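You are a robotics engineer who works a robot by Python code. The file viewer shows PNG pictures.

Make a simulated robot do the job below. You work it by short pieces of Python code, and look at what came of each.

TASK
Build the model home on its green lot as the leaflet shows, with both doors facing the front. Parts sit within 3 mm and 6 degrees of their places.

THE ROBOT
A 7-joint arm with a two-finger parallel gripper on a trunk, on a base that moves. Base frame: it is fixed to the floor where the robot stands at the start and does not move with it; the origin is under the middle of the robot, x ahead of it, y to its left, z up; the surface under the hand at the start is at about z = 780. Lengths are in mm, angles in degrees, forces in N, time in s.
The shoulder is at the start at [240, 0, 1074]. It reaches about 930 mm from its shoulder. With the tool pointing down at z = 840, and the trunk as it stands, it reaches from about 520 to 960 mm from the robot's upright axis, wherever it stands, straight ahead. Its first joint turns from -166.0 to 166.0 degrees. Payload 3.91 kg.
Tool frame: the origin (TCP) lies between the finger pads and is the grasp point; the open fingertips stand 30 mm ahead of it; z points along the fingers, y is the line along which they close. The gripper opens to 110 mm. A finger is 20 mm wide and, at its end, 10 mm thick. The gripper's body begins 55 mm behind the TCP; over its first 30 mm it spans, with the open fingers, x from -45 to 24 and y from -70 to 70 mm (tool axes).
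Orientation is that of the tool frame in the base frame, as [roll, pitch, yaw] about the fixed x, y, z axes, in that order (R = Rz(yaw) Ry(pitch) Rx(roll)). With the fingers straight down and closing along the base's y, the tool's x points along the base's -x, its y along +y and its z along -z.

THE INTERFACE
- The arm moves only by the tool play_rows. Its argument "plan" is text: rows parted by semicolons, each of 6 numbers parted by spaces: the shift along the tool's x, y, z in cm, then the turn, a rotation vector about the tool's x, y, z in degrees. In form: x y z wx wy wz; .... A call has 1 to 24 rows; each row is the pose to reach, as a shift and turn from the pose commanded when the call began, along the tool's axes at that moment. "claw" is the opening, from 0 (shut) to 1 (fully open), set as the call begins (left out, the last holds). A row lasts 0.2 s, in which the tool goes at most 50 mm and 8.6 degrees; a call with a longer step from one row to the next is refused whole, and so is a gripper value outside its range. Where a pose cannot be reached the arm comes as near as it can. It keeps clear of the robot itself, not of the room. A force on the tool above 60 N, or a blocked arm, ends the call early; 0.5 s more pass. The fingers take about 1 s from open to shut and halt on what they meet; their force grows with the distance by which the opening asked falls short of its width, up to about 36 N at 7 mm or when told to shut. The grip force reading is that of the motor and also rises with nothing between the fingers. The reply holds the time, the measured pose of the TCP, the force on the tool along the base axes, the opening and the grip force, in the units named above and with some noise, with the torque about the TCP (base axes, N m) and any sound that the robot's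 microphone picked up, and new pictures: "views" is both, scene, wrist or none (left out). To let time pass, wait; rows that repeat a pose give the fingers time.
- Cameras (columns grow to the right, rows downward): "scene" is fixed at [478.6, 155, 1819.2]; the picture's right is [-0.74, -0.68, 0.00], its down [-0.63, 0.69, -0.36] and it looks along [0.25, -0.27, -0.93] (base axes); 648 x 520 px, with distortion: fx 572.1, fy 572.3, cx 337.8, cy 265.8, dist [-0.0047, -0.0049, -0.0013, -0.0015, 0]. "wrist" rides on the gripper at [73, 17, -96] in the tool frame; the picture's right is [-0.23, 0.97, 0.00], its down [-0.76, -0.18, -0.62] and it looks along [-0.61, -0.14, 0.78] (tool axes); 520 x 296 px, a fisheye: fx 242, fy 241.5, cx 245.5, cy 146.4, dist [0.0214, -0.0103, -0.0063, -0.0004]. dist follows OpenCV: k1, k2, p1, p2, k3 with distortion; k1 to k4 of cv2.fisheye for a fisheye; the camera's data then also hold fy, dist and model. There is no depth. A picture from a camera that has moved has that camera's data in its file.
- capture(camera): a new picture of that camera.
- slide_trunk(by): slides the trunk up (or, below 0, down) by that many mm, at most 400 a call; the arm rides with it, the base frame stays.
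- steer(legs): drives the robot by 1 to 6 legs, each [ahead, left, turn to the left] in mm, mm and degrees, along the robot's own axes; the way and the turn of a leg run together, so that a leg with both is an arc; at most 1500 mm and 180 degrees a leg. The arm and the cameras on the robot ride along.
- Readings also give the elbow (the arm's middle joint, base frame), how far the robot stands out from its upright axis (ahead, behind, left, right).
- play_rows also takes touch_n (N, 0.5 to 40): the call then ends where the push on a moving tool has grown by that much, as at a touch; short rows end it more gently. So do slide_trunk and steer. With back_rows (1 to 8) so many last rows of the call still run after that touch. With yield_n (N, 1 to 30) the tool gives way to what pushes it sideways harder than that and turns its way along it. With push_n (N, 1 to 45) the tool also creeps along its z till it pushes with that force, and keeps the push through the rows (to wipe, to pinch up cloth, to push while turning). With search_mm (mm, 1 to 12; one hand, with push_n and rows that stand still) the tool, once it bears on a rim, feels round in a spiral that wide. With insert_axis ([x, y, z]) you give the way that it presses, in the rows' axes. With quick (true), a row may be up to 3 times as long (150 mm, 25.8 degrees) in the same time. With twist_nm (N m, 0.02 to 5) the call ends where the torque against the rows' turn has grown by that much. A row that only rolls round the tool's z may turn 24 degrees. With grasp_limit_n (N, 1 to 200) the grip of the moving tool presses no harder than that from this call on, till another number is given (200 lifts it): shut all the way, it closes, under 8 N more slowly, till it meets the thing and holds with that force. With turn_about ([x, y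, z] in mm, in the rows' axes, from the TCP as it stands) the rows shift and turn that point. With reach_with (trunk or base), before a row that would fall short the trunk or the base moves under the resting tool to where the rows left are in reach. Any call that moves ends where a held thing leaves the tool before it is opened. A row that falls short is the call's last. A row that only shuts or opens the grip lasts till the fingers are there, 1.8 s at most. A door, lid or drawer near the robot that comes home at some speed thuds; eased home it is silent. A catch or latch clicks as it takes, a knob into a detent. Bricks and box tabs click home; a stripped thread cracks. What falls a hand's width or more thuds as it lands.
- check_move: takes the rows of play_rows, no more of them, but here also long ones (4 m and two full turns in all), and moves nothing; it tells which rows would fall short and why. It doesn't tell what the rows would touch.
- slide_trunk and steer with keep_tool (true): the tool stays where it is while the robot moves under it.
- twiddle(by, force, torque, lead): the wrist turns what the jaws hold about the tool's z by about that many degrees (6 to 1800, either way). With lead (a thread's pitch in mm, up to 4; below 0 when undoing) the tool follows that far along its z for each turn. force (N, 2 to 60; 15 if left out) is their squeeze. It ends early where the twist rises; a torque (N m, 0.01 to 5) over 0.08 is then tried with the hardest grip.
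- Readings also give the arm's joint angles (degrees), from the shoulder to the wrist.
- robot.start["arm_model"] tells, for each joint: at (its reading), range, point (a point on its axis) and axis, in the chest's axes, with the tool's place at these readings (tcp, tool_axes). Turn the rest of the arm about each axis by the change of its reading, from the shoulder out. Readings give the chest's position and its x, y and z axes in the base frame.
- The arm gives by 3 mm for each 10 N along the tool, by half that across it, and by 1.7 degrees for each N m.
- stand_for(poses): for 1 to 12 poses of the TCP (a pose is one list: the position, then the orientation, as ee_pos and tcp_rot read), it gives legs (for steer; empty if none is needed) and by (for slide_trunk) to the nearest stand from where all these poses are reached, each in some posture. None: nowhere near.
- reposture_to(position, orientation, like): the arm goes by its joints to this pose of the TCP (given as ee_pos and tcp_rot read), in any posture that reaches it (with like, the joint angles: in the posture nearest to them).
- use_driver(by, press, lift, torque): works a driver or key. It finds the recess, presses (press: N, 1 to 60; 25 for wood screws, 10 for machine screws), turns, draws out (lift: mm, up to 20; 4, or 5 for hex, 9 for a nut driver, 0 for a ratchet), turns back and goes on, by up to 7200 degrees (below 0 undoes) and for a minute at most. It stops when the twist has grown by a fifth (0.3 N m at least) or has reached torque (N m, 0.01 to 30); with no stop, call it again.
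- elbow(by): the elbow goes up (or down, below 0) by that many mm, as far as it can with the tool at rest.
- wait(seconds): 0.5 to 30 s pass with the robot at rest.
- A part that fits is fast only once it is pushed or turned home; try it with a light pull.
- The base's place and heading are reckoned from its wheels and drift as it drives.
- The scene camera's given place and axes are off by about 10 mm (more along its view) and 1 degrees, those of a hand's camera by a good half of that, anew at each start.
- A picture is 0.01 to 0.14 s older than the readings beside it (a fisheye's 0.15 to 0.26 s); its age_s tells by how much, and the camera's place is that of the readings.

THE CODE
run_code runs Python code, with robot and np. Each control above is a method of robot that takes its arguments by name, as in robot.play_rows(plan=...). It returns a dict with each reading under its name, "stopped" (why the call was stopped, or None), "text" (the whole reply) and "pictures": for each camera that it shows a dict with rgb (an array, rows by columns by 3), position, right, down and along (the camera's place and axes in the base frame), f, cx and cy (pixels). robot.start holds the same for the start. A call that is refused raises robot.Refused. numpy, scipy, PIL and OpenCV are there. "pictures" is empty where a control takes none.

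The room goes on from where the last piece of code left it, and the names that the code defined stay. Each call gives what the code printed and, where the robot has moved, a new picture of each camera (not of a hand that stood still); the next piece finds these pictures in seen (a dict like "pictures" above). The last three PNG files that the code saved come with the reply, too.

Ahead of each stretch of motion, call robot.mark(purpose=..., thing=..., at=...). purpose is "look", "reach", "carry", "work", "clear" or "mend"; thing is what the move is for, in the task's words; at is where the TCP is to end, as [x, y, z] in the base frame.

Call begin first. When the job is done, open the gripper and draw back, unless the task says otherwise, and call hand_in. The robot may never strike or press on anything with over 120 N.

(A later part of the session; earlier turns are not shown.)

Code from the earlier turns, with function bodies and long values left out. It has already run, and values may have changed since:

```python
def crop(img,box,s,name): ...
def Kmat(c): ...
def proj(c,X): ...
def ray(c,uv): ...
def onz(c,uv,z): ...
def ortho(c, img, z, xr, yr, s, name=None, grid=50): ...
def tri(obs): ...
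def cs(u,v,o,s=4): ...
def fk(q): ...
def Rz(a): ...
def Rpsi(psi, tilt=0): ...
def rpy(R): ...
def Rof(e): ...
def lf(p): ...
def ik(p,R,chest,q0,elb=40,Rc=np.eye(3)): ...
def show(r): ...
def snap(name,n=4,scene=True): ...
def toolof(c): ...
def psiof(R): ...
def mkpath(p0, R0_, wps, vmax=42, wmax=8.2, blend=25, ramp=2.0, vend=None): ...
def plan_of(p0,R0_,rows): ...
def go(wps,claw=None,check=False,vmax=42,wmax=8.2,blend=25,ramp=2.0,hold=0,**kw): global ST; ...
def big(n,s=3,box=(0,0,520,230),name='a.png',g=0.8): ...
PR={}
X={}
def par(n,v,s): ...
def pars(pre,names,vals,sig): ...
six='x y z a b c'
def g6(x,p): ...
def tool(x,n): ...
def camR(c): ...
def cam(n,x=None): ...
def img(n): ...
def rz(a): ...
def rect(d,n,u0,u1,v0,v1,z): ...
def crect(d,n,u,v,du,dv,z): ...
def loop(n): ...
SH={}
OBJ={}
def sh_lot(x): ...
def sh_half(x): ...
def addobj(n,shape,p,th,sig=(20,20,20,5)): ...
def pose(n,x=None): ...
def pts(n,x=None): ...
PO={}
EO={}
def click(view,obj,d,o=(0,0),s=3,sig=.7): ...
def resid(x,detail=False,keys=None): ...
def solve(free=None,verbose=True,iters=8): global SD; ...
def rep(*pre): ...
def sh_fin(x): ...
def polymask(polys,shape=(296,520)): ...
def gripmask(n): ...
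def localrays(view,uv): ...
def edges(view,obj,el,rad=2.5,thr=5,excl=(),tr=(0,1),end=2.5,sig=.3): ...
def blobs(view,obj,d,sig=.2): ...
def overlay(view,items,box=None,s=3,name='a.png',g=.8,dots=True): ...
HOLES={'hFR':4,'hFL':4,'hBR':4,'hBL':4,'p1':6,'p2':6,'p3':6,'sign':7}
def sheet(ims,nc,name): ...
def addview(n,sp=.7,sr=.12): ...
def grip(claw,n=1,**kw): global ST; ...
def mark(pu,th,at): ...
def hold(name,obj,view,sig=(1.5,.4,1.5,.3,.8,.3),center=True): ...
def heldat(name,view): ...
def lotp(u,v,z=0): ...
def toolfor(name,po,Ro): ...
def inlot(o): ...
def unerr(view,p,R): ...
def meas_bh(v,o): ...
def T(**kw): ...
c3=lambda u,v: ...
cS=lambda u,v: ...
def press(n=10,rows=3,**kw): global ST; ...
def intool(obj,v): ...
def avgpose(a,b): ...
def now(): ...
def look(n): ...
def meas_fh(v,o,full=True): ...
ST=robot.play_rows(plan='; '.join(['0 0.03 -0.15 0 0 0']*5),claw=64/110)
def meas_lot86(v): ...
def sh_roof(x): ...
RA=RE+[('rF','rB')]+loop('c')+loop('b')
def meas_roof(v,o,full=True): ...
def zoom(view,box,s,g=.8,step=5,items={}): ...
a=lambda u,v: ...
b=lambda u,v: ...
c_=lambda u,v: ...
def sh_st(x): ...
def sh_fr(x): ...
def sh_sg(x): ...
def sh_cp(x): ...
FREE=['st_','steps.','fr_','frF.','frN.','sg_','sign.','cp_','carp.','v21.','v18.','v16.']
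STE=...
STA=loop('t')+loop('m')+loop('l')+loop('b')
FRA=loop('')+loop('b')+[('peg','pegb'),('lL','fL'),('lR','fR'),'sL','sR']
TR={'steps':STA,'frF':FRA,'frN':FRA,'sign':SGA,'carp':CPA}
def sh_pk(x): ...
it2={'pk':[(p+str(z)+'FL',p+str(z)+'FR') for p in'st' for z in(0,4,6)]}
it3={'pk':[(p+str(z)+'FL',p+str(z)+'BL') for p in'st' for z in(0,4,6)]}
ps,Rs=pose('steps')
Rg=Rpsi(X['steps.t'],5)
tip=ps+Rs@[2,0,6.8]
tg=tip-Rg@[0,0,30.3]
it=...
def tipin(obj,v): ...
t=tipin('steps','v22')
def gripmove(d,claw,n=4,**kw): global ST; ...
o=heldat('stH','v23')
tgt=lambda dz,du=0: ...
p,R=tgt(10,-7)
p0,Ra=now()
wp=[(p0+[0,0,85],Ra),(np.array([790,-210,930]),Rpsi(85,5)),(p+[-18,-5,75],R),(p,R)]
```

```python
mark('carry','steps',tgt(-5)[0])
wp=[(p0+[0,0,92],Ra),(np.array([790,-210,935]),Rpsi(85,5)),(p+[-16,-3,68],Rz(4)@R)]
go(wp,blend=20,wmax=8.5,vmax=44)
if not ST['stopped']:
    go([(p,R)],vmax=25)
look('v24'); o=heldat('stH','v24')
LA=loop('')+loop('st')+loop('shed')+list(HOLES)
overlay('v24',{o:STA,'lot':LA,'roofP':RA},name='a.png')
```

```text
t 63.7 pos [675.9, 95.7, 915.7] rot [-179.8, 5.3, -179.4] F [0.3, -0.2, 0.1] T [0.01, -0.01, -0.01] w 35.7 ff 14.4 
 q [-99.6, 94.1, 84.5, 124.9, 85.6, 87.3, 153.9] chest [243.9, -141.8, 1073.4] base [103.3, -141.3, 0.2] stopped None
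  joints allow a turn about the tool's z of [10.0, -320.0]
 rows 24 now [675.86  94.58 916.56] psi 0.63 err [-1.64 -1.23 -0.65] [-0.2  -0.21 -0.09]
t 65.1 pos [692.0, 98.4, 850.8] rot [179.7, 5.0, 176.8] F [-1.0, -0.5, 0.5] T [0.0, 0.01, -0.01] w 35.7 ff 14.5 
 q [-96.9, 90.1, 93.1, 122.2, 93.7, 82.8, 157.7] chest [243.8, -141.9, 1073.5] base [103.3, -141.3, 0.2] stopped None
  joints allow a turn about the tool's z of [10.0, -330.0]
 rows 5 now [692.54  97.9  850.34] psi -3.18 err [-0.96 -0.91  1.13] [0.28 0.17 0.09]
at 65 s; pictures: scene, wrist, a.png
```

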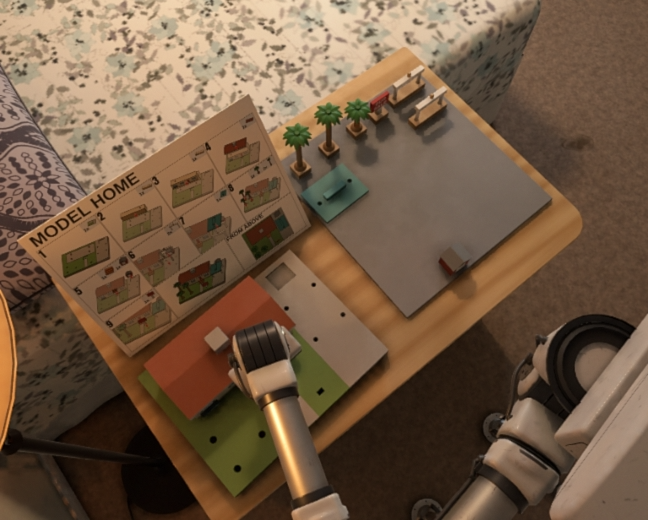

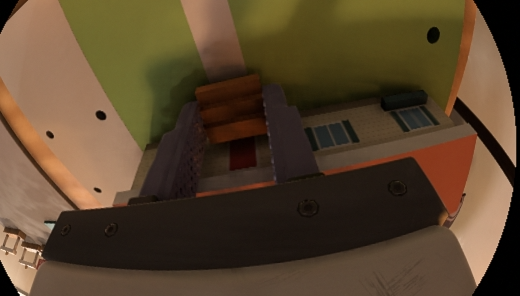

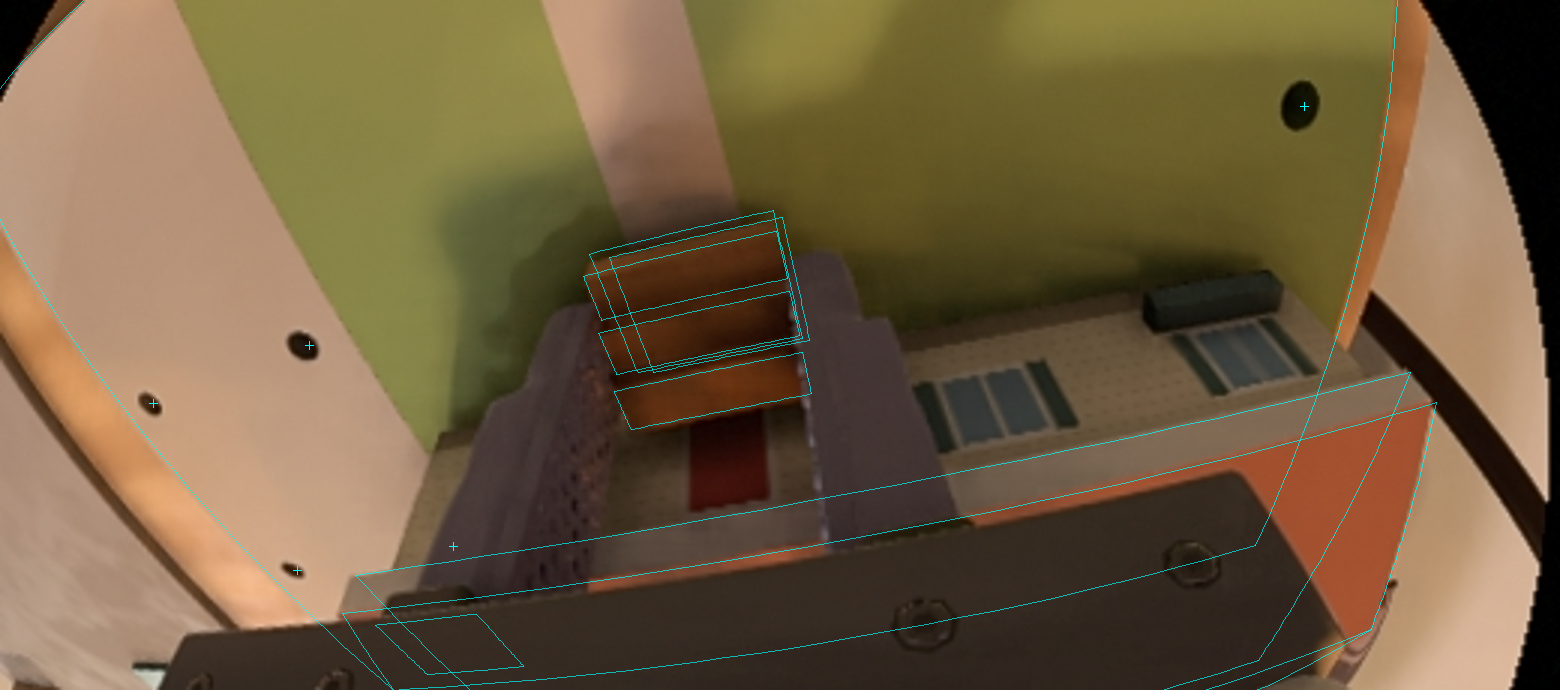

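```python
pars('lot_','w0 w1 dv',[-9,15,-82],5)
def sh_lot2(x):
    d=sh_lot(x); g=lambda k:x['lot_'+k]
    for k in('w0','w1'): d[k+'F']=(-134,g(k),0); d[k+'B']=(-31,g(k),0)
    d['dvF']=(-134,g('dv'),0); d['dvB']=(134,g('dv'),0); return d
SH['lot']=sh_lot2
PE=[('w0F','w0B'),('w1F','w1B')]; DE=[('dvF','dvB')]
for it in range(3):
    for v in['S:v3','start','v1']: edges(v,'lot',PE+DE,rad=[3,2,1.5][it],tr=(0,1)); edges(v,'lot',DE,rad=[3,2,1.5][it],tr=(0,.5))
    for v in['v9','v14','v20']: edges(v,'lot',PE[1:],rad=3)
    solve(['lot_w','lot_dv'],verbose=False,iters=3)
rep('lot_')
def meas_st(v,o,full=True):
  for it in range(2):
    edges(v,'lot',PE,rad=3.5,tr=(0,.9)); edges(v,'lot',DE,rad=3,tr=(0,.5)); edges(v,'lot',[('FL','BL')],tr=(0,.5)); blobs(v,'lot',{'p1':6,'hFL':4,'hFR':4,'hBR':4},sig=.3)
    edges(v,o,[('tBL','tBR'),('lFR','lFL'),('lBR','lFR'),('lFL','lBL')],rad=1.8,thr=3,end=1.5)
    solve([v+'.','stH.']+(['H.','lot.','v1.','v2.','v6.','v9.','v13.','v19.','v21.','v22.','fin_'] if full else []),verbose=False,iters=4)
  rep(v+'.','stH.','H.'); print(inlot(o),X['lot_tu'],X['lot_tv'])
meas_st('v24',o,False)
overlay('v24',{o:STA,'lot':LA+PE+DE},(100,0,400,200),5,name='a.png',g=.55)
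```

```text
lot_ U=270.53(0.00) V=360.63(0.00) pu=62.23(0.00) pv=35.95(0.00) pU=112.50(0.00) pV=220.77(0.00) ga=28.18(0.00) gb=70.00(0.00) gh=11.37(0.00) hu=10.26(0.00) hv=-131.44(0.00) hU=80.13(0.00) hV=68.07(0.00) su=105.42(0.00) sv=-131.49(0.00) sU=37.73(0.00) sV=45.62(0.00) tu=-13.37(0.00) tv=2.81(0.00) tU=31.96(0.00) tV=37.30(0.00) nu=-104.99(0.00) nv=-40.18(0.00) nU=8.00(0.00) nV=12.00(0.00) p1u=-39.90(0.00) p1v=148.19(0.00) p2u=-104.12(0.00) p2v=148.11(0.00) p3u=-89.92(0.00) p3v=82.06(0.00) w0=-9.30(0.14) w1=15.00(0.07) dv=-82.38(0.16)
v24. x=0.59(0.17) y=1.95(0.09) z=-0.34(0.11) a=-0.07(0.05) b=-0.04(0.10) c=0.01(0.05)
stH. x=1.72(0.51) y=-0.00(0.30) z=37.34(0.65) a=0.01(0.46) b=0.82(0.99) c=0.04(0.36)
H. x=-7.46(0.00) y=3.97(0.00) z=2.15(0.00) a=-0.49(0.00) b=0.12(0.00) c=0.14(0.00) f=0.09(0.00) cx=0.25(0.00) cy=0.35(0.00)
(array([-20.2 ,   3.96,  10.89]), array([0.2 , 0.96, 0.06])) -13.373375910560064 2.8118733665363727
at 65 s; pictures: a.png
```

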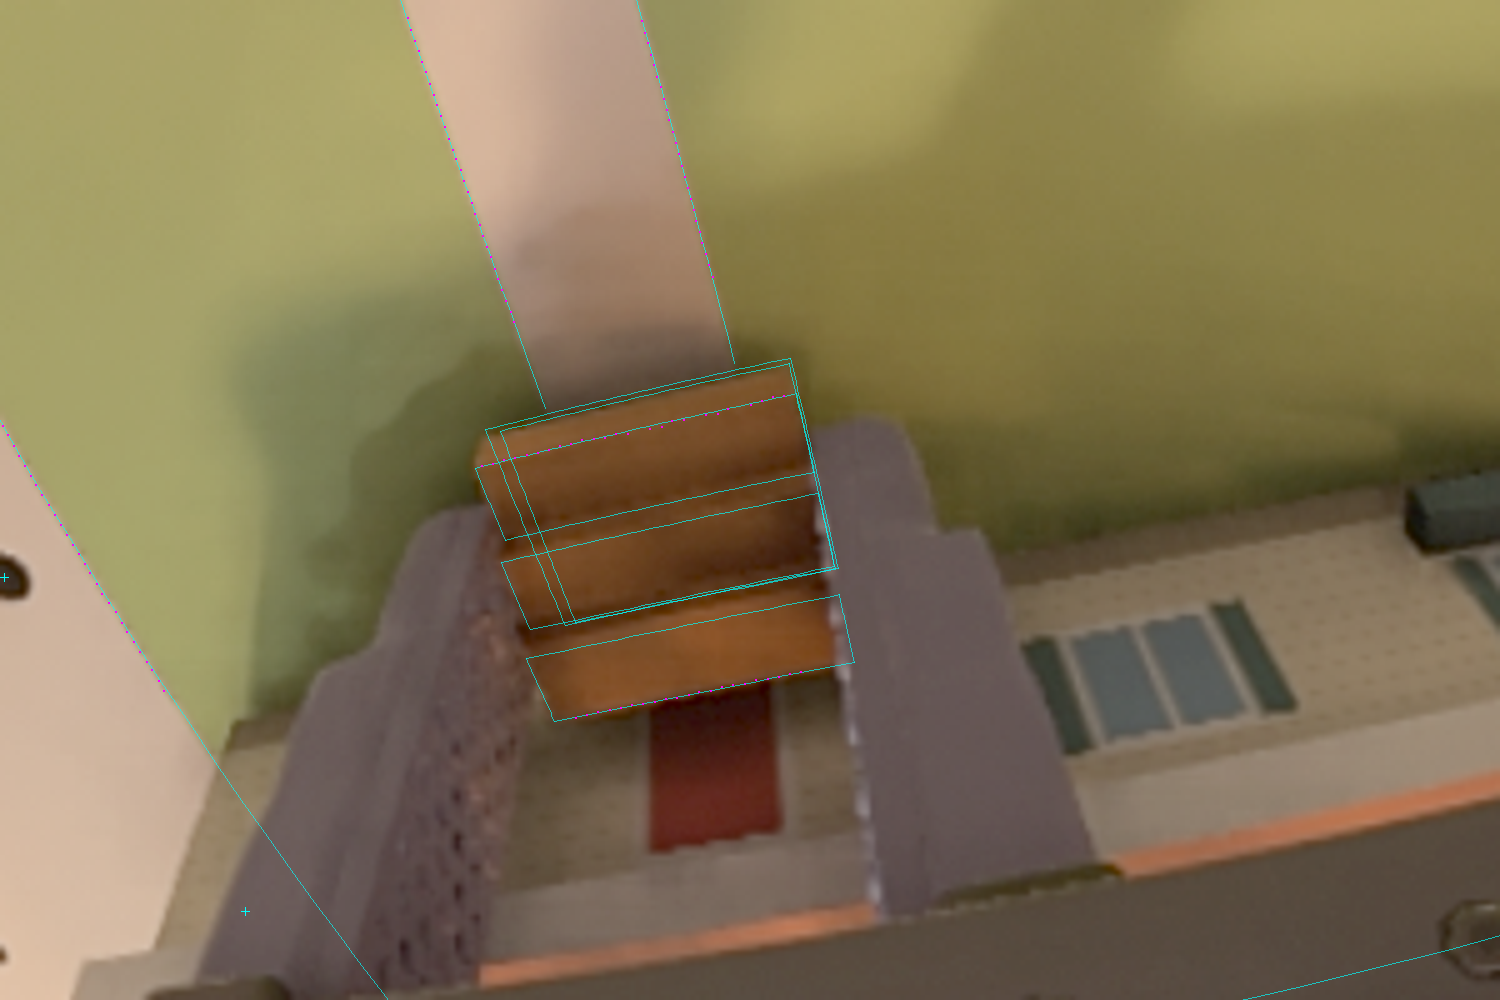

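```python
PR['stH.b']=(0,.4); solve(['stH.'],verbose=False,iters=3)
go([unerr('v24',*tgt(3))],vmax=5)
look('v25'); o=heldat('stH','v25')
def carryerr(new,old):
    for k in 'xyzabc': X[new+'.'+k]=X[old+'.'+k]; PR[new+'.'+k]=(X[old+'.'+k]*.7,PR[new+'.'+k][1])
carryerr('v25','v24'); meas_st('v25',o,False)
overlay('v25',{o:STA,'lot':LA+PE+DE},(100,0,400,200),5,name='a.png',g=.55)
```

```text
t 66.2 pos [699.6, 99.8, 842.7] rot [-179.9, 5.4, 176.9] F [0.1, 0.3, -0.3] T [-0.02, 0.05, 0.0] w 35.7 ff 13.9 
 q [-96.2, 89.3, 94.0, 121.3, 94.7, 81.9, 157.8] chest [243.9, -141.8, 1073.4] base [103.3, -141.3, 0.2] stopped None
  joints allow a turn about the tool's z of [10.0, -340.0]
 rows 4 now [699.85  98.64 842.71] psi -3.09 err [ 1.06  2.12 -0.02] [-0.15 -0.13  0.15]
v25. x=-1.67(0.16) y=-0.25(0.09) z=0.34(0.11) a=0.01(0.04) b=0.02(0.10) c=-0.07(0.05)
stH. x=1.29(0.27) y=-0.00(0.30) z=37.90(0.40) a=-0.01(0.45) b=0.15(0.38) c=0.09(0.32)
H. x=-7.46(0.00) y=3.97(0.00) z=2.15(0.00) a=-0.49(0.00) b=0.12(0.00) c=0.14(0.00) f=0.09(0.00) cx=0.25(0.00) cy=0.35(0.00)
(array([-14.38,   2.62,   3.44]), array([-0.05, -0.04,  0.03])) -13.373375910560064 2.8118733665363727
at 66 s; pictures: scene, wrist, a.png
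```

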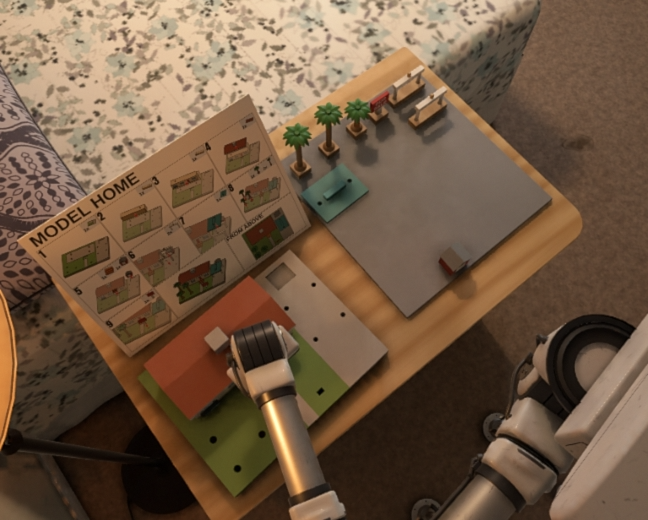

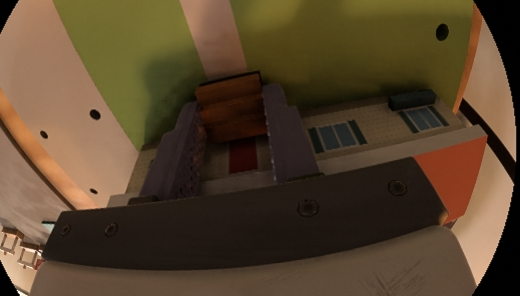

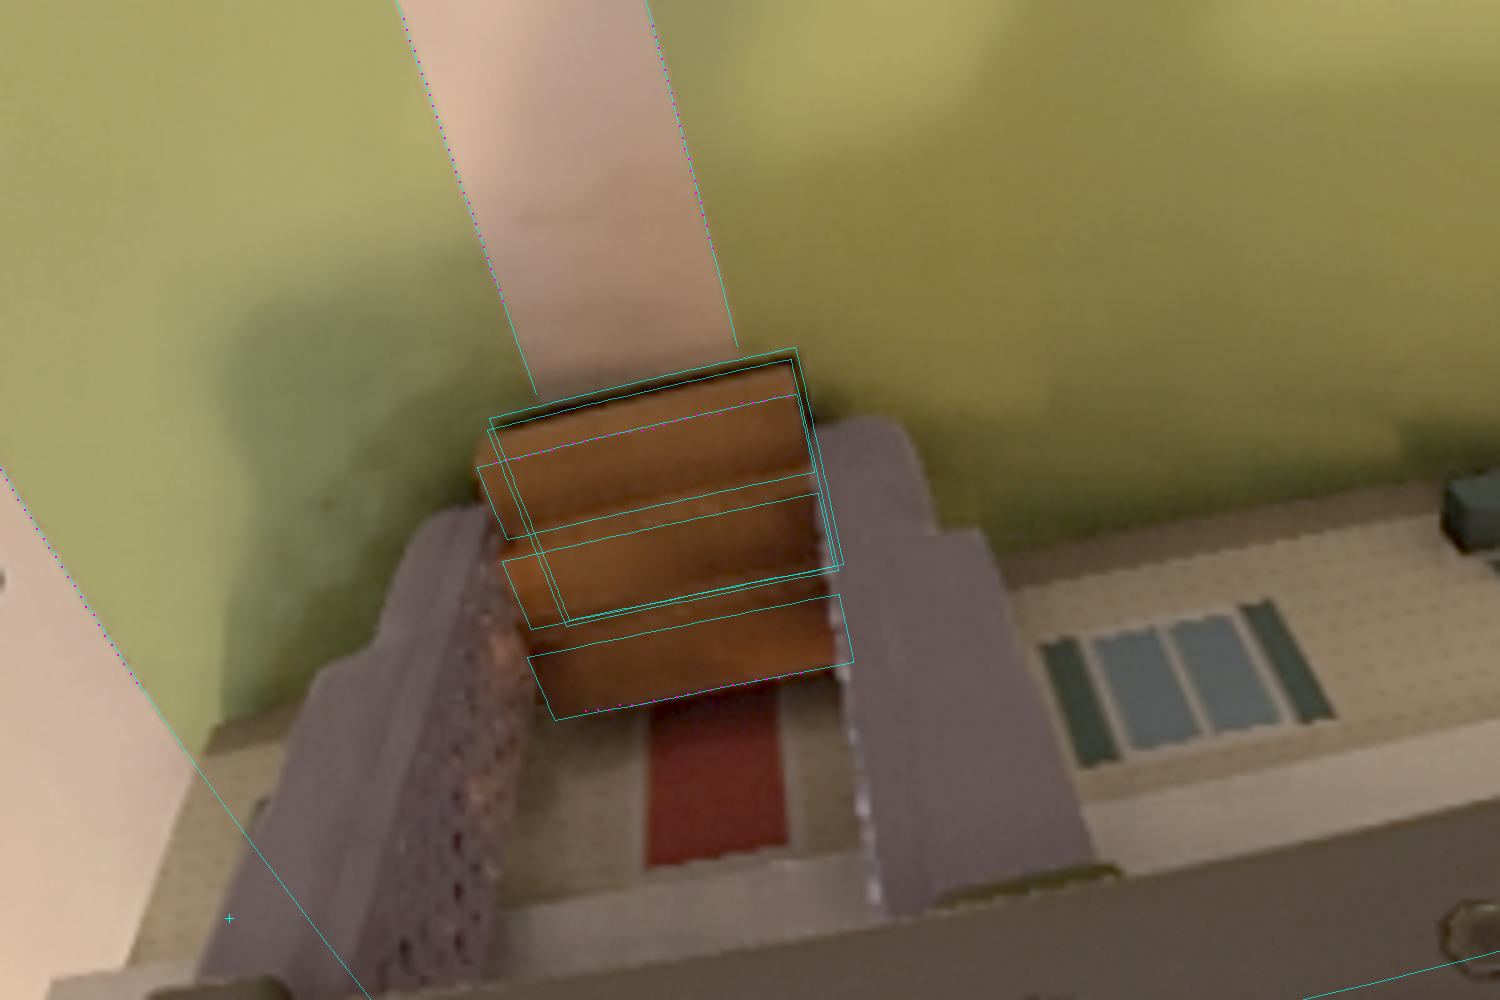

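```python
go([unerr('v25',*tgt(1)),unerr('v25',*tgt(-9))],vmax=2.5,blend=1,touch_n=5)
look('v26'); addview('v26',1.2); o=heldat('stH','v26'); meas_st('v26',o,False)
overlay('v26',{o:STA,'lot':LA+PE+DE},(100,0,400,200),5,name='a.png',g=.55)
```

```text
t 68.2 pos [700.3, 97.1, 834.7] rot [180.0, 5.4, 176.8] F [-0.5, 1.2, -0.3] T [0.05, -0.04, -0.05] w 35.7 ff 14.8 
 q [-95.8, 88.9, 94.9, 121.1, 95.5, 81.4, 157.6] chest [243.8, -141.9, 1073.4] base [103.3, -141.3, 0.2] stopped stopped in row 8: the force on the tool changed by as much as was asked; the commanded pose now lies on the row's line, as far along as the tool got
  joints allow a turn about the tool's z of [10.0, -340.0]
  stopped in row 8 the force on the tool changed by as much as was asked; the commanded pose now lies on the row's line, as far along as the tool got
 rows 8 now [700.53  96.77 834.86] psi -3.18 err [-0.36 -1.97  4.59] [-0.01 -0.04 -0.06]
v26. x=-0.07(0.15) y=1.27(0.08) z=-0.46(0.10) a=-0.02(0.04) b=-0.00(0.10) c=-0.02(0.05)
stH. x=1.45(0.25) y=-0.00(0.30) z=37.65(0.36) a=0.03(0.45) b=0.11(0.38) c=0.02(0.30)
H. x=-7.46(0.00) y=3.97(0.00) z=2.15(0.00) a=-0.49(0.00) b=0.12(0.00) c=0.14(0.00) f=0.09(0.00) cx=0.25(0.00) cy=0.35(0.00)
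(array([-12.24,   2.41,  -4.98]), array([-0.09, -0.1 ,  0.06])) -13.373375910560064 2.8118733665363727
at 68 s; pictures: scene, wrist, a.png
```

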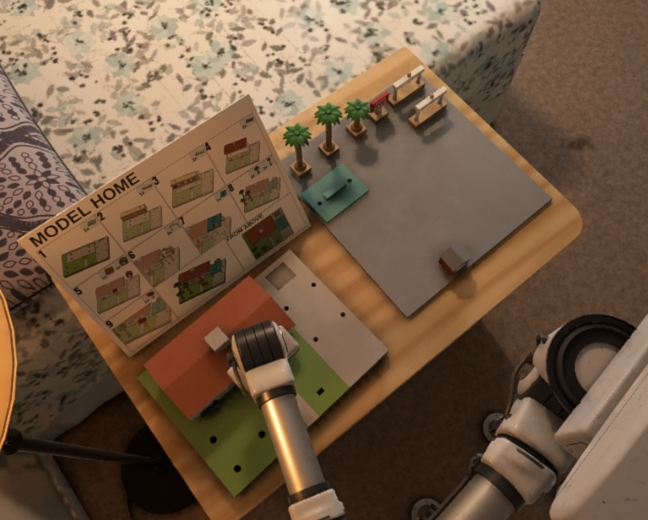

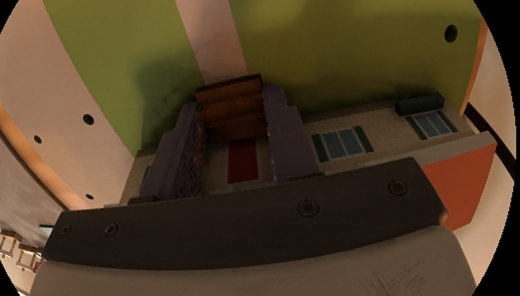

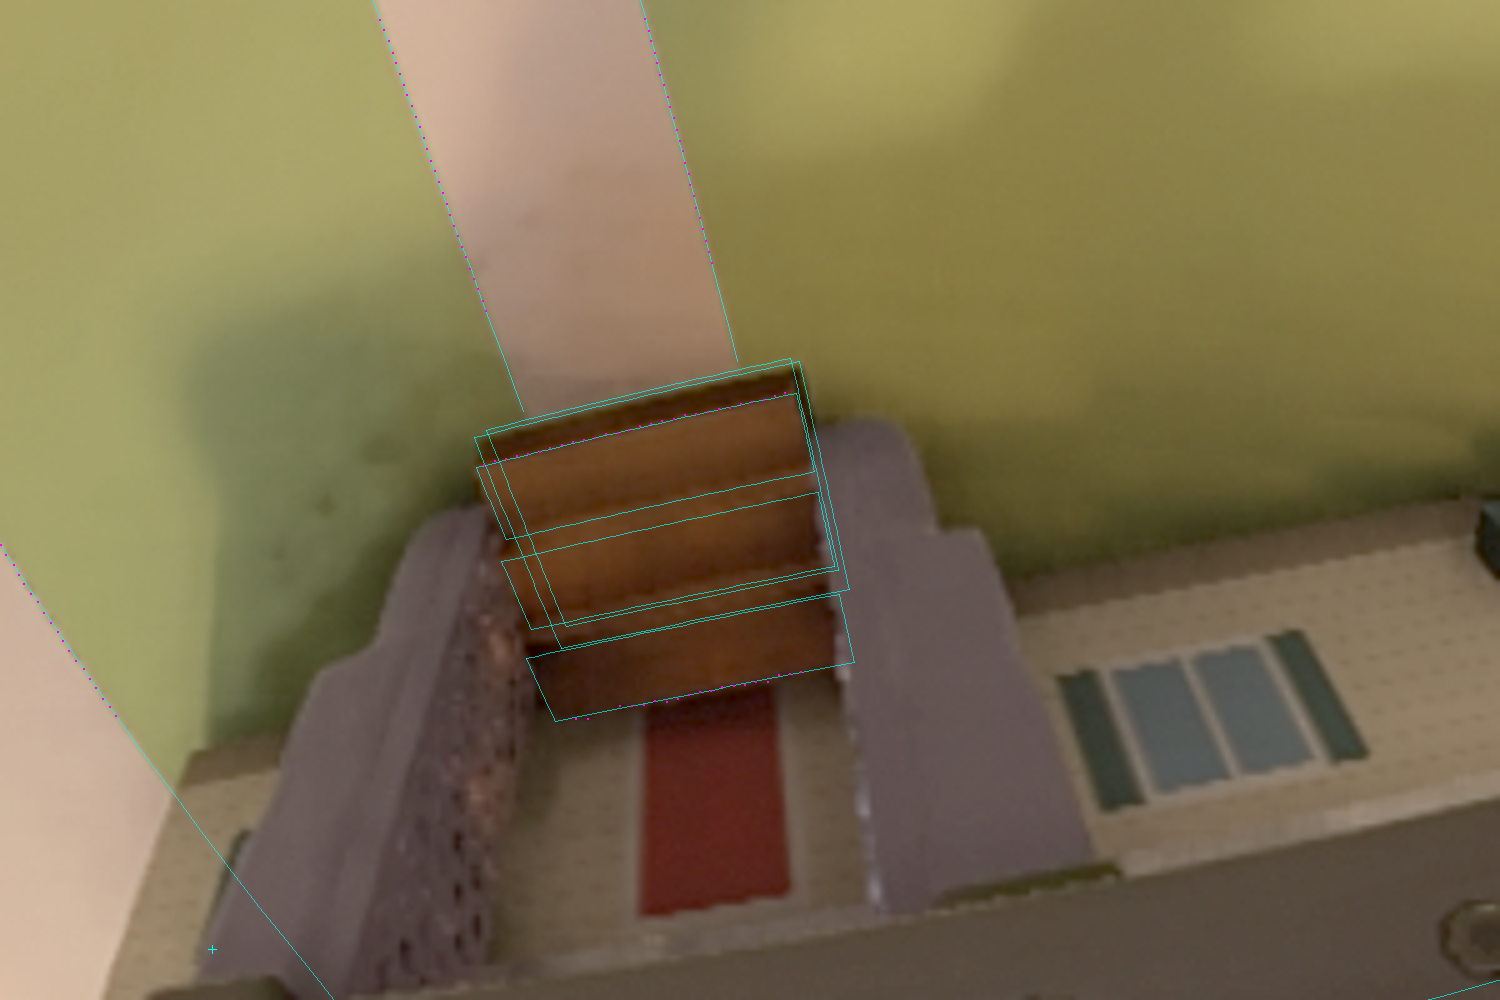

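```python
q,Q=pose(o); addobj('stP','st',q,X['lot.t'])
sheet([zoom('S:v26',(428,235,482,289),13,g=.6),zoom('v10',(50,0,150,100),7,g=.6),zoom('start',(0,100,44,144),16,g=.6),zoom('v1',(0,40,50,90),14,g=.6)],2,'a.png')
```

```text
at 68 s; pictures: a.png
```

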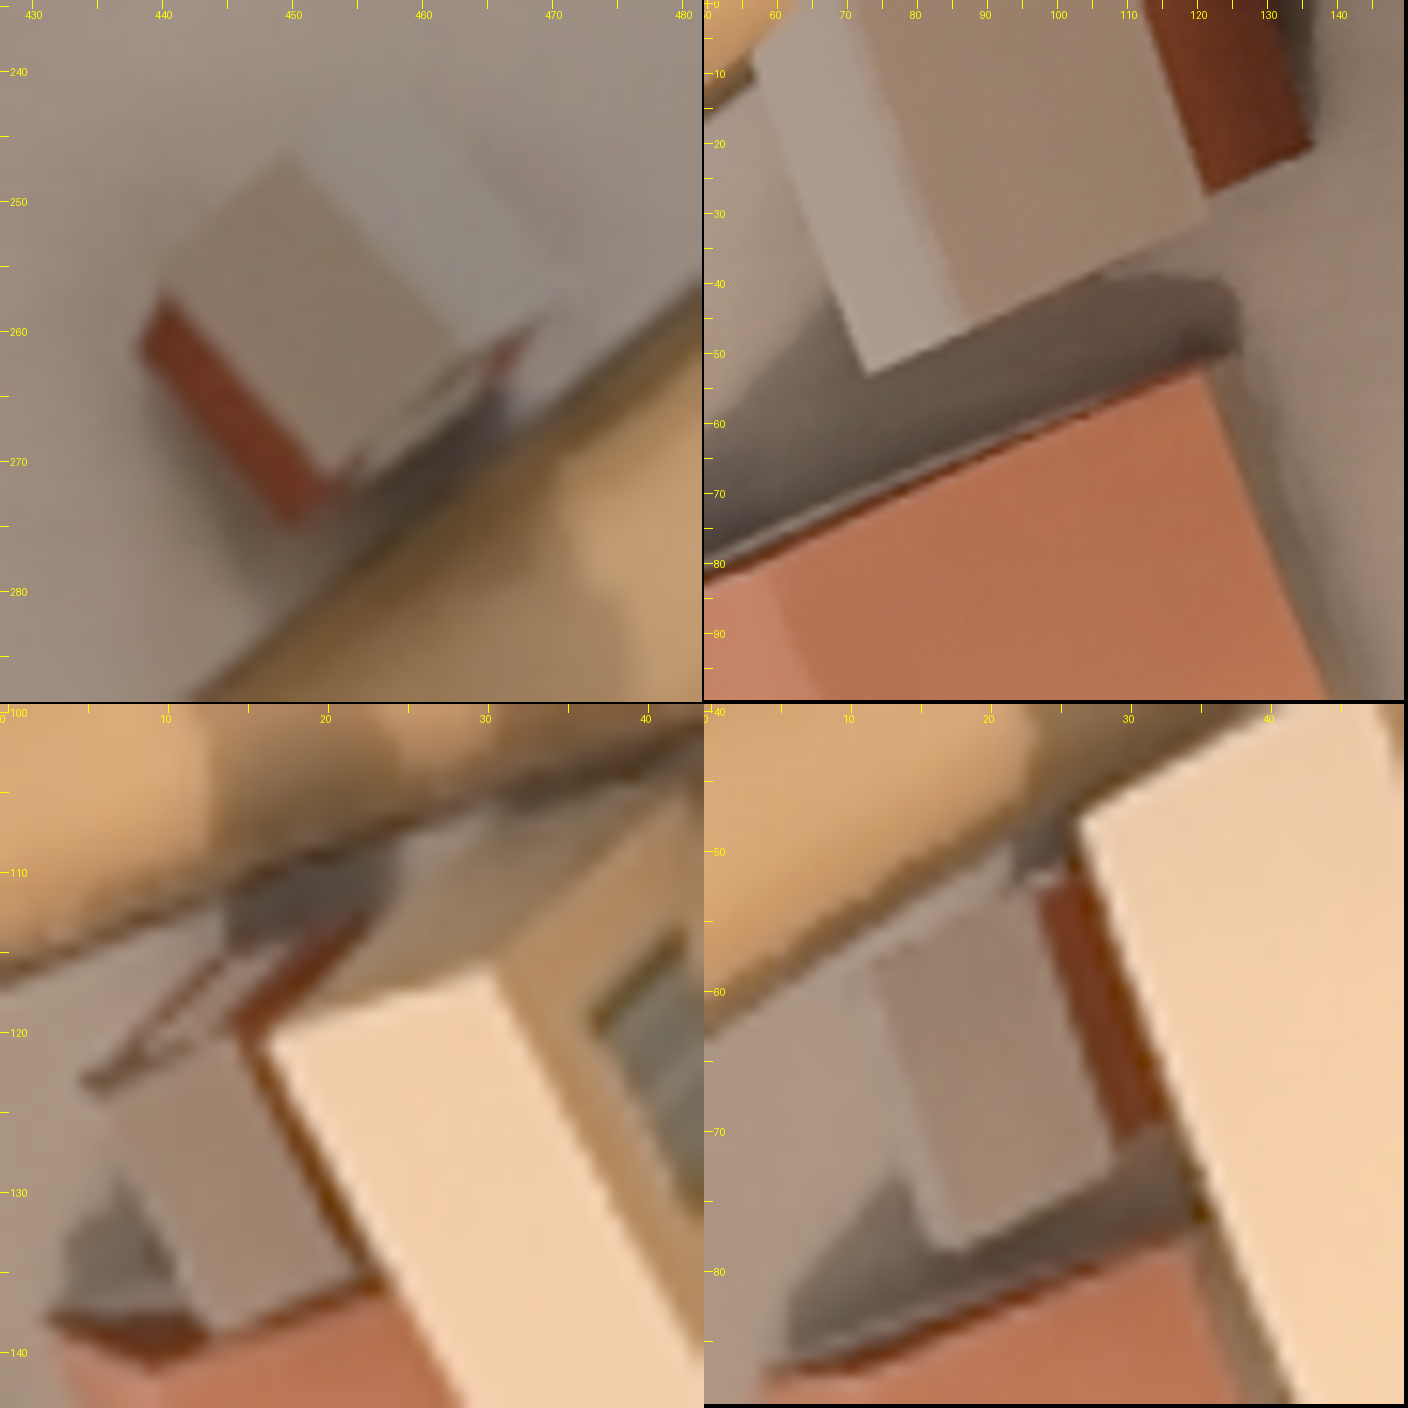

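```python
pars('sd_','U V eU eV he hr',[36,44,40,48,36,46],[.5,.5,3,3,8,8])
def sh_sd(x):
    g=lambda k:x['sd_'+k]; d={}
    crect(d,'b',0,0,g('U'),g('V'),0); crect(d,'w',0,0,g('U'),g('V'),g('he')); crect(d,'e',0,0,g('eU'),g('eV'),g('he')); d['rF']=(-g('eU')/2,0,g('hr')); d['rB']=(g('eU')/2,0,g('hr')); return d
SH['sd']=sh_sd; addobj('shed','sd',[600,-298,785.5],-8,(10,10,.5,10))
click('S','shed',{'bBL':(385,518),'bFL':(505,660),'eBL':(398,465),'eFL':(535,618),'eBR':(588,313),'eFR':(730,470),'rB':(500,362),'rF':(640,522)},(400,210),10)
click('v10','shed',{'eBR':(867-704,376),'rB':(965-704,331),'eBL':(1213-704,215),'bBL':(1313-704,148),'eFR':(752-704,55)},(50,0),7)
click('v1','shed',{'eBL':(1117-704,1165-704),'rB':(965-704,1250-704),'rF':(868-704,965-704)},(0,40),14)
solve(['sd_','shed.'])
SDE=[('eFR','rF'),('rF','eFL'),('eFL','eBL'),('eBL','rB'),('rB','eBR'),('eBR','eFR'),('rF','rB')]
for it in range(2):
    edges('S','shed',SDE[2:]+[('bFL','bBL')],rad=1.5,end=1.5,thr=3)
    for v in('v10','v12'): edges(v,'shed',SDE[2:]+[('bFL','bBL'),('bBL','wBL')],rad=1.8,thr=4)
    solve(['sd_','shed.'],iters=4)
rep('sd_','shed.')
SDA=SDE+loop('b')+[('b'+k,'w'+k) for k in('FL','FR','BL','BR')]
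sheet([zoom('S',(428,235,482,289),13,g=.6,items={'shed':SDA}),zoom('v10',(50,0,150,100),7,g=.6,items={'shed':SDA})],2,'a.png')
```

```text
rms 0.37
rms 0.26
  edge ('v12', 'shed', 'bFL', 'bBL') 9 0.46
rms 0.27
sd_ U=35.92(0.35) V=43.19(0.43) eU=40.19(0.34) eV=48.13(0.17) he=33.17(0.41) hr=44.37(0.41)
shed. x=595.18(0.17) y=-295.62(0.24) z=786.37(0.43) t=-9.68(0.19)
at 68 s; pictures: a.png
```

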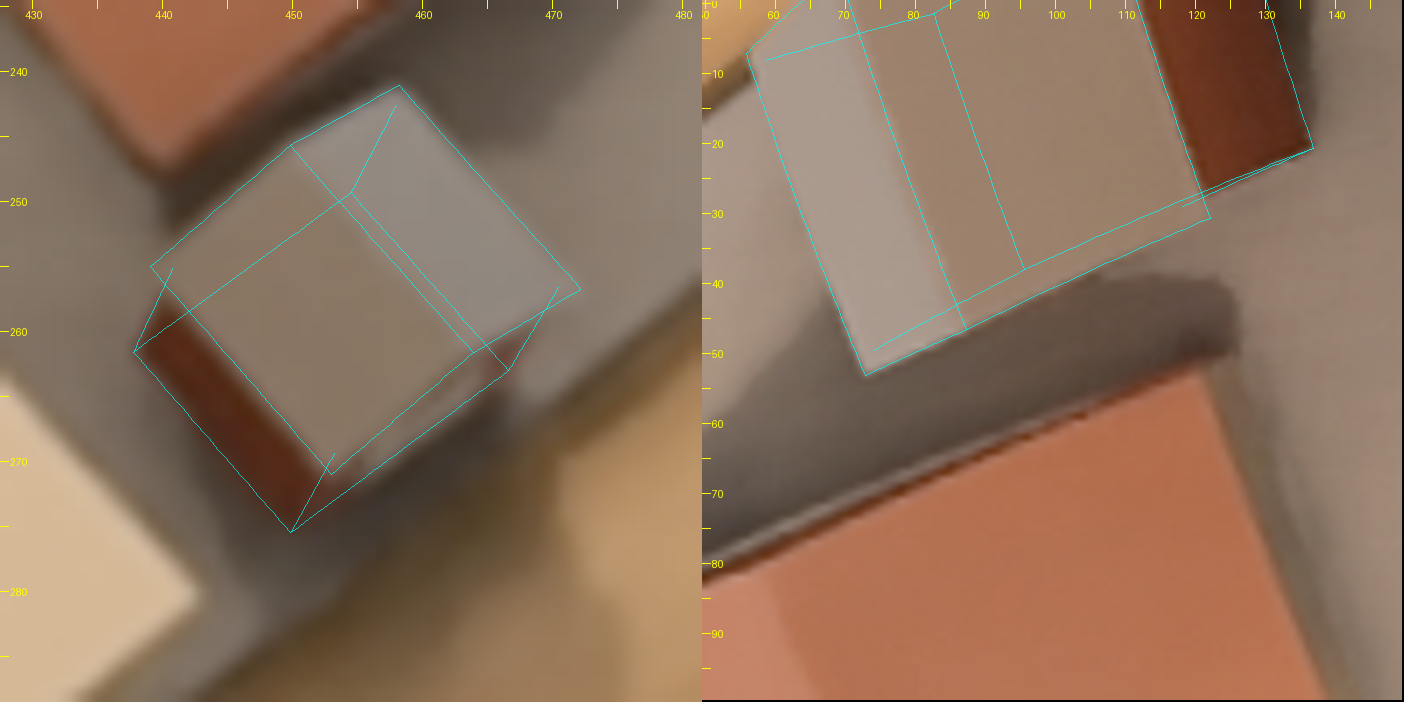

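```python
def addview(n,sp=1.1,sr=.12): pars(n+'.',six,[0]*6,[sp]*3+[sr,sr,.25])
p0,Ra=now()
mark('clear','steps',p0+[-14,0,70])
grip(50/110)
ps,Rs=pose('shed'); Rg=Rpsi(X['shed.t']+90); tg=ps+[0,0,52]
wp=[(p0+[-16,0,75],Ra),(tg+[0,0,60],Rg),(tg,Rg)]
go(wp,check=True,blend=25)
mark('reach','shed',tg)
go(wp,blend=25,claw=66/110)
look('v27')
overlay('v27',{'shed':SDA},name='a.png')
zoom('S:v27',(240,340,300,400),12,g=.5,items={'lot':loop('st')}).save('b.png')
```

```text
t 69.1 pos [701.3, 96.6, 835.0] rot [-179.9, 5.4, 176.8] F [0.5, 0.3, 0.1] T [-0.02, -0.02, 0.02] w 50.7 ff 0.1 
 q [-95.6, 88.9, 94.9, 121.1, 95.5, 81.4, 157.5] chest [243.9, -141.9, 1073.4] base [103.4, -141.4, 0.2] stopped None
  mean force [-0.75, 1.07, 0.32]
  joints allow a turn about the tool's z of [10.0, -340.0]
16 every row is in reach
t 72.8 pos [592.2, -293.8, 837.0] rot [179.7, -0.1, -99.9] F [0.4, -1.1, 0.3] T [-0.01, 0.02, 0.01] w 65.6 ff 0.0 
 q [-37.8, 101.2, 100.8, 142.9, 91.4, 74.6, -4.2] chest [244.4, -140.3, 1074.6] base [103.3, -141.3, 0.2] stopped None
  joints allow a turn about the tool's z of [170.0, -170.0]
 rows 16 now [ 592.55 -294.04  836.76] psi 80.13 err [-2.63  1.58 -1.62] [ 0.02  0.25 -0.19]
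at 73 s; pictures: scene, wrist, a.png, b.png
```

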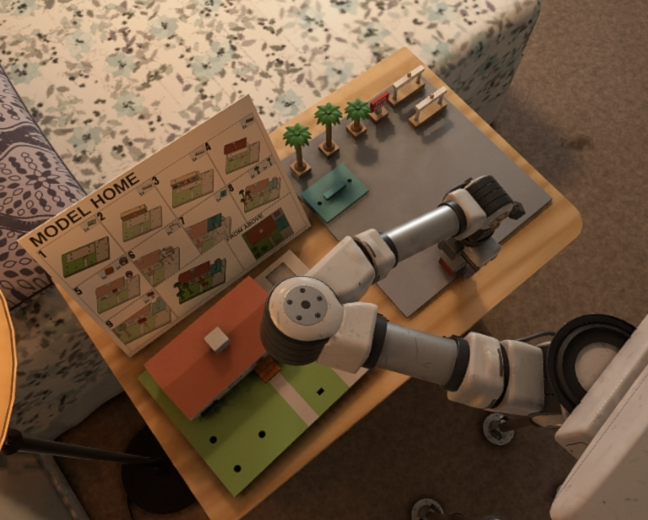

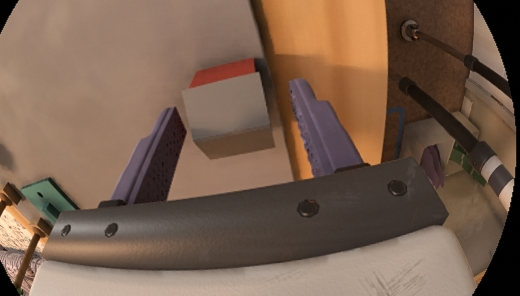

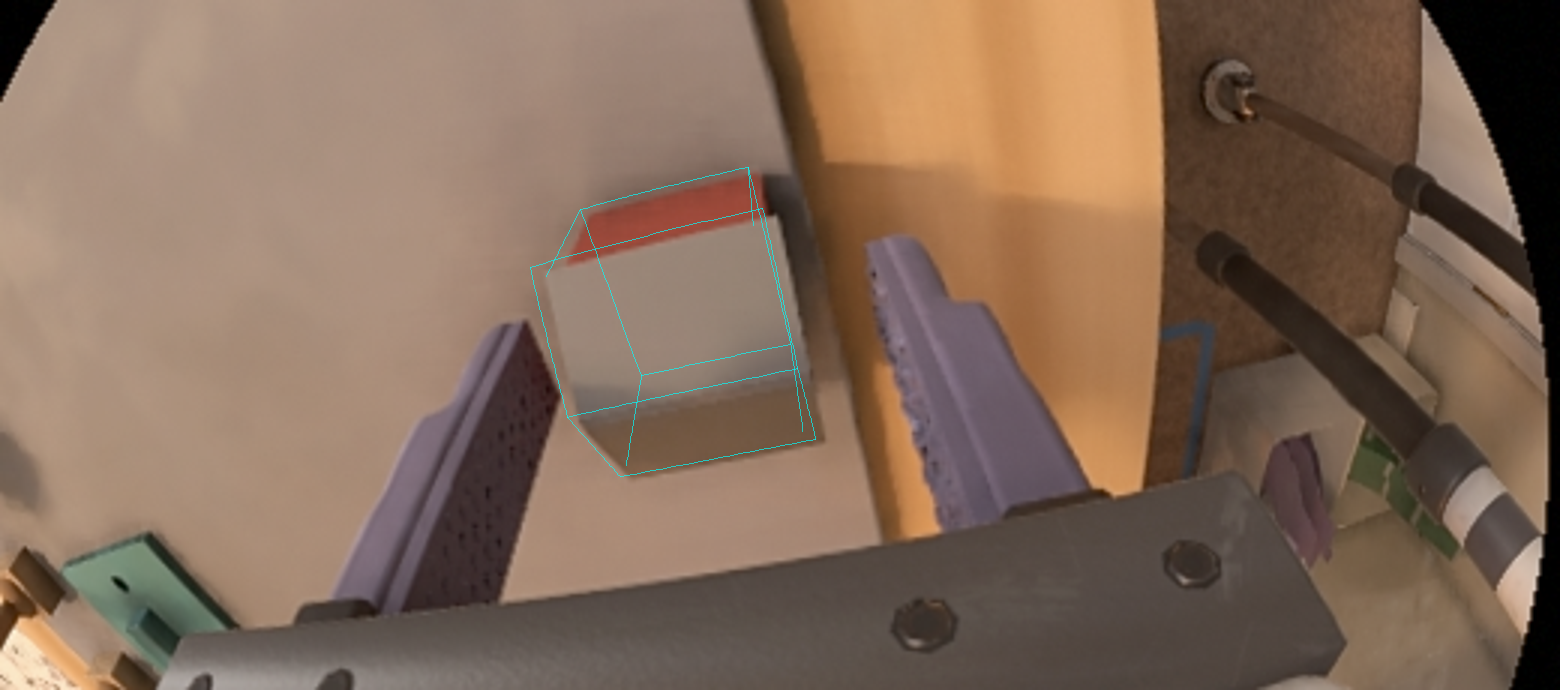

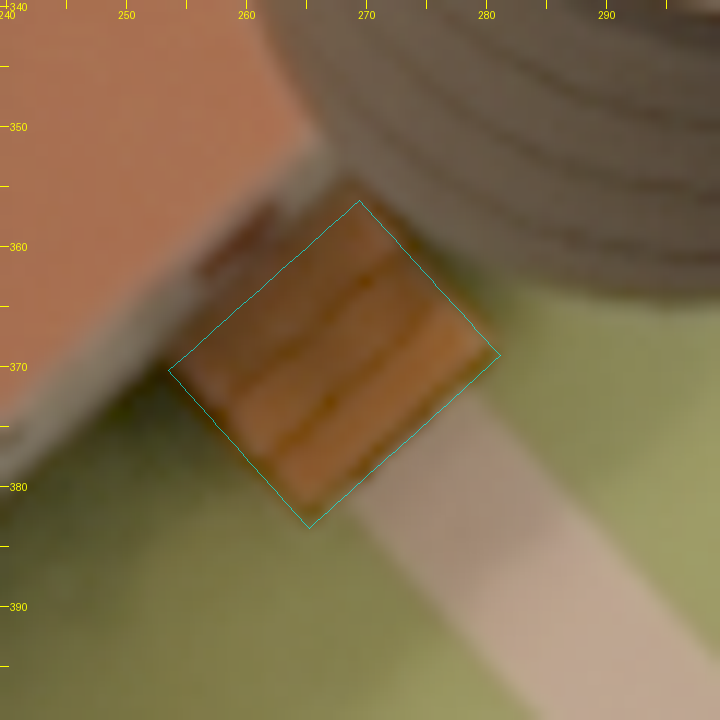

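```python
click('v27','shed',{'eBR':(546,274),'eFR':(778,213),'bBR':(591,213),'bFR':(761,172),'eBL':(627,478),'eFL':(825,441),'rB':(579,421),'rF':(813,375)})
addview('v27',2); solve(['v27.','sd_','shed.']); rep('v27.','sd_'); t=tipin('shed','v27'); print(t)
grip(0,grasp_limit_n=15)
look('v28'); hold('sdH','shed','v27',sig=(1,.4,1,.6,1,.6))
if not ST['stopped'] and 35<ST['gripper_width']<43:
    o=heldat('sdH','v28')
    SDH=[('eBR','eFR'),('bFR','bBR'),('eFL','eBL'),('rB','eBR'),('eBL','rB'),('bBR','wBR'),('bFR','wFR'),('rF','rB')]
    for it in range(2):
        edges('v28',o,SDH,rad=2.5-it*.7,thr=4); solve(['sdH.','sd_'],iters=4)
    rep('sdH.','sd_')
    tgt=lambda dz:toolfor('sdH',lotp(X['lot_su'],X['lot_sv'],dz),rz(X['lot.t']))
    p,R=tgt(9); p0,Ra=now()
    mark('carry','shed',tgt(-5)[0])
    go([(p0+[0,0,65],Ra),(p+[0,-4,40],R),(p,R)],blend=30,vmax=38)
    look('v29'); o2=heldat('sdH','v29')
    sheet([overlay('v28',{o:SDA},name=None),overlay('v29',{'lot':LA+DE,o2:SDA,'roofP':RA},name=None)],1,'a.png'); o=o2
```

```text
edge ('v12', 'shed', 'bFL', 'bBL') 9 0.47
rms 0.29
v27. x=1.46(0.33) y=-1.78(0.48) z=0.37(0.70) a=0.01(0.12) b=-0.01(0.12) c=0.14(0.21)
sd_ U=36.12(0.28) V=43.16(0.41) eU=40.45(0.27) eV=48.06(0.17) he=33.16(0.40) hr=44.45(0.40)
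[-1.12 -0.45 20.42]
t 74.7 pos [592.7, -294.2, 836.8] rot [179.7, -0.1, -99.9] F [-0.4, -0.1, 0.4] T [-0.03, 0.01, 0.0] w 39.5 ff 13.7 
 q [-37.9, 101.2, 100.6, 142.9, 91.3, 74.7, -4.1] chest [244.4, -140.3, 1074.6] base [103.3, -141.3, 0.2] stopped None
  mean force [0.0, 0.15, -0.01]
  joints allow a turn about the tool's z of [170.0, -170.0]
  edge ('v12', 'shed', 'bFL', 'bBL') 9 0.54
rms 0.28
  edge ('v12', 'shed', 'bFL', 'bBL') 9 0.55
rms 0.28
sdH. x=-0.37(0.18) y=-0.43(0.15) z=49.78(0.27) a=0.51(0.31) b=-0.33(0.22) c=-0.02(0.19)
sd_ U=36.28(0.13) V=43.30(0.18) eU=40.44(0.10) eV=47.98(0.13) he=33.22(0.09) hr=44.30(0.12)
t 77.9 pos [813.8, -42.0, 862.4] rot [179.8, -0.2, -93.1] F [-0.4, -0.7, -0.4] T [0.07, 0.01, 0.03] w 39.5 ff 14.5 
 q [-65.2, 97.5, 96.7, 107.9, 84.5, 81.4, 51.4] chest [244.4, -140.2, 1074.8] base [103.3, -141.3, 0.2] stopped None
  joints allow a turn about the tool's z of [120.0, -230.0]
 rows 14 now [814.23 -41.95 861.94] psi 86.91 err [1.84 0.65 1.39] [ 0.19 -0.35  0.21]
at 78 s; pictures: scene, wrist, a.png
```

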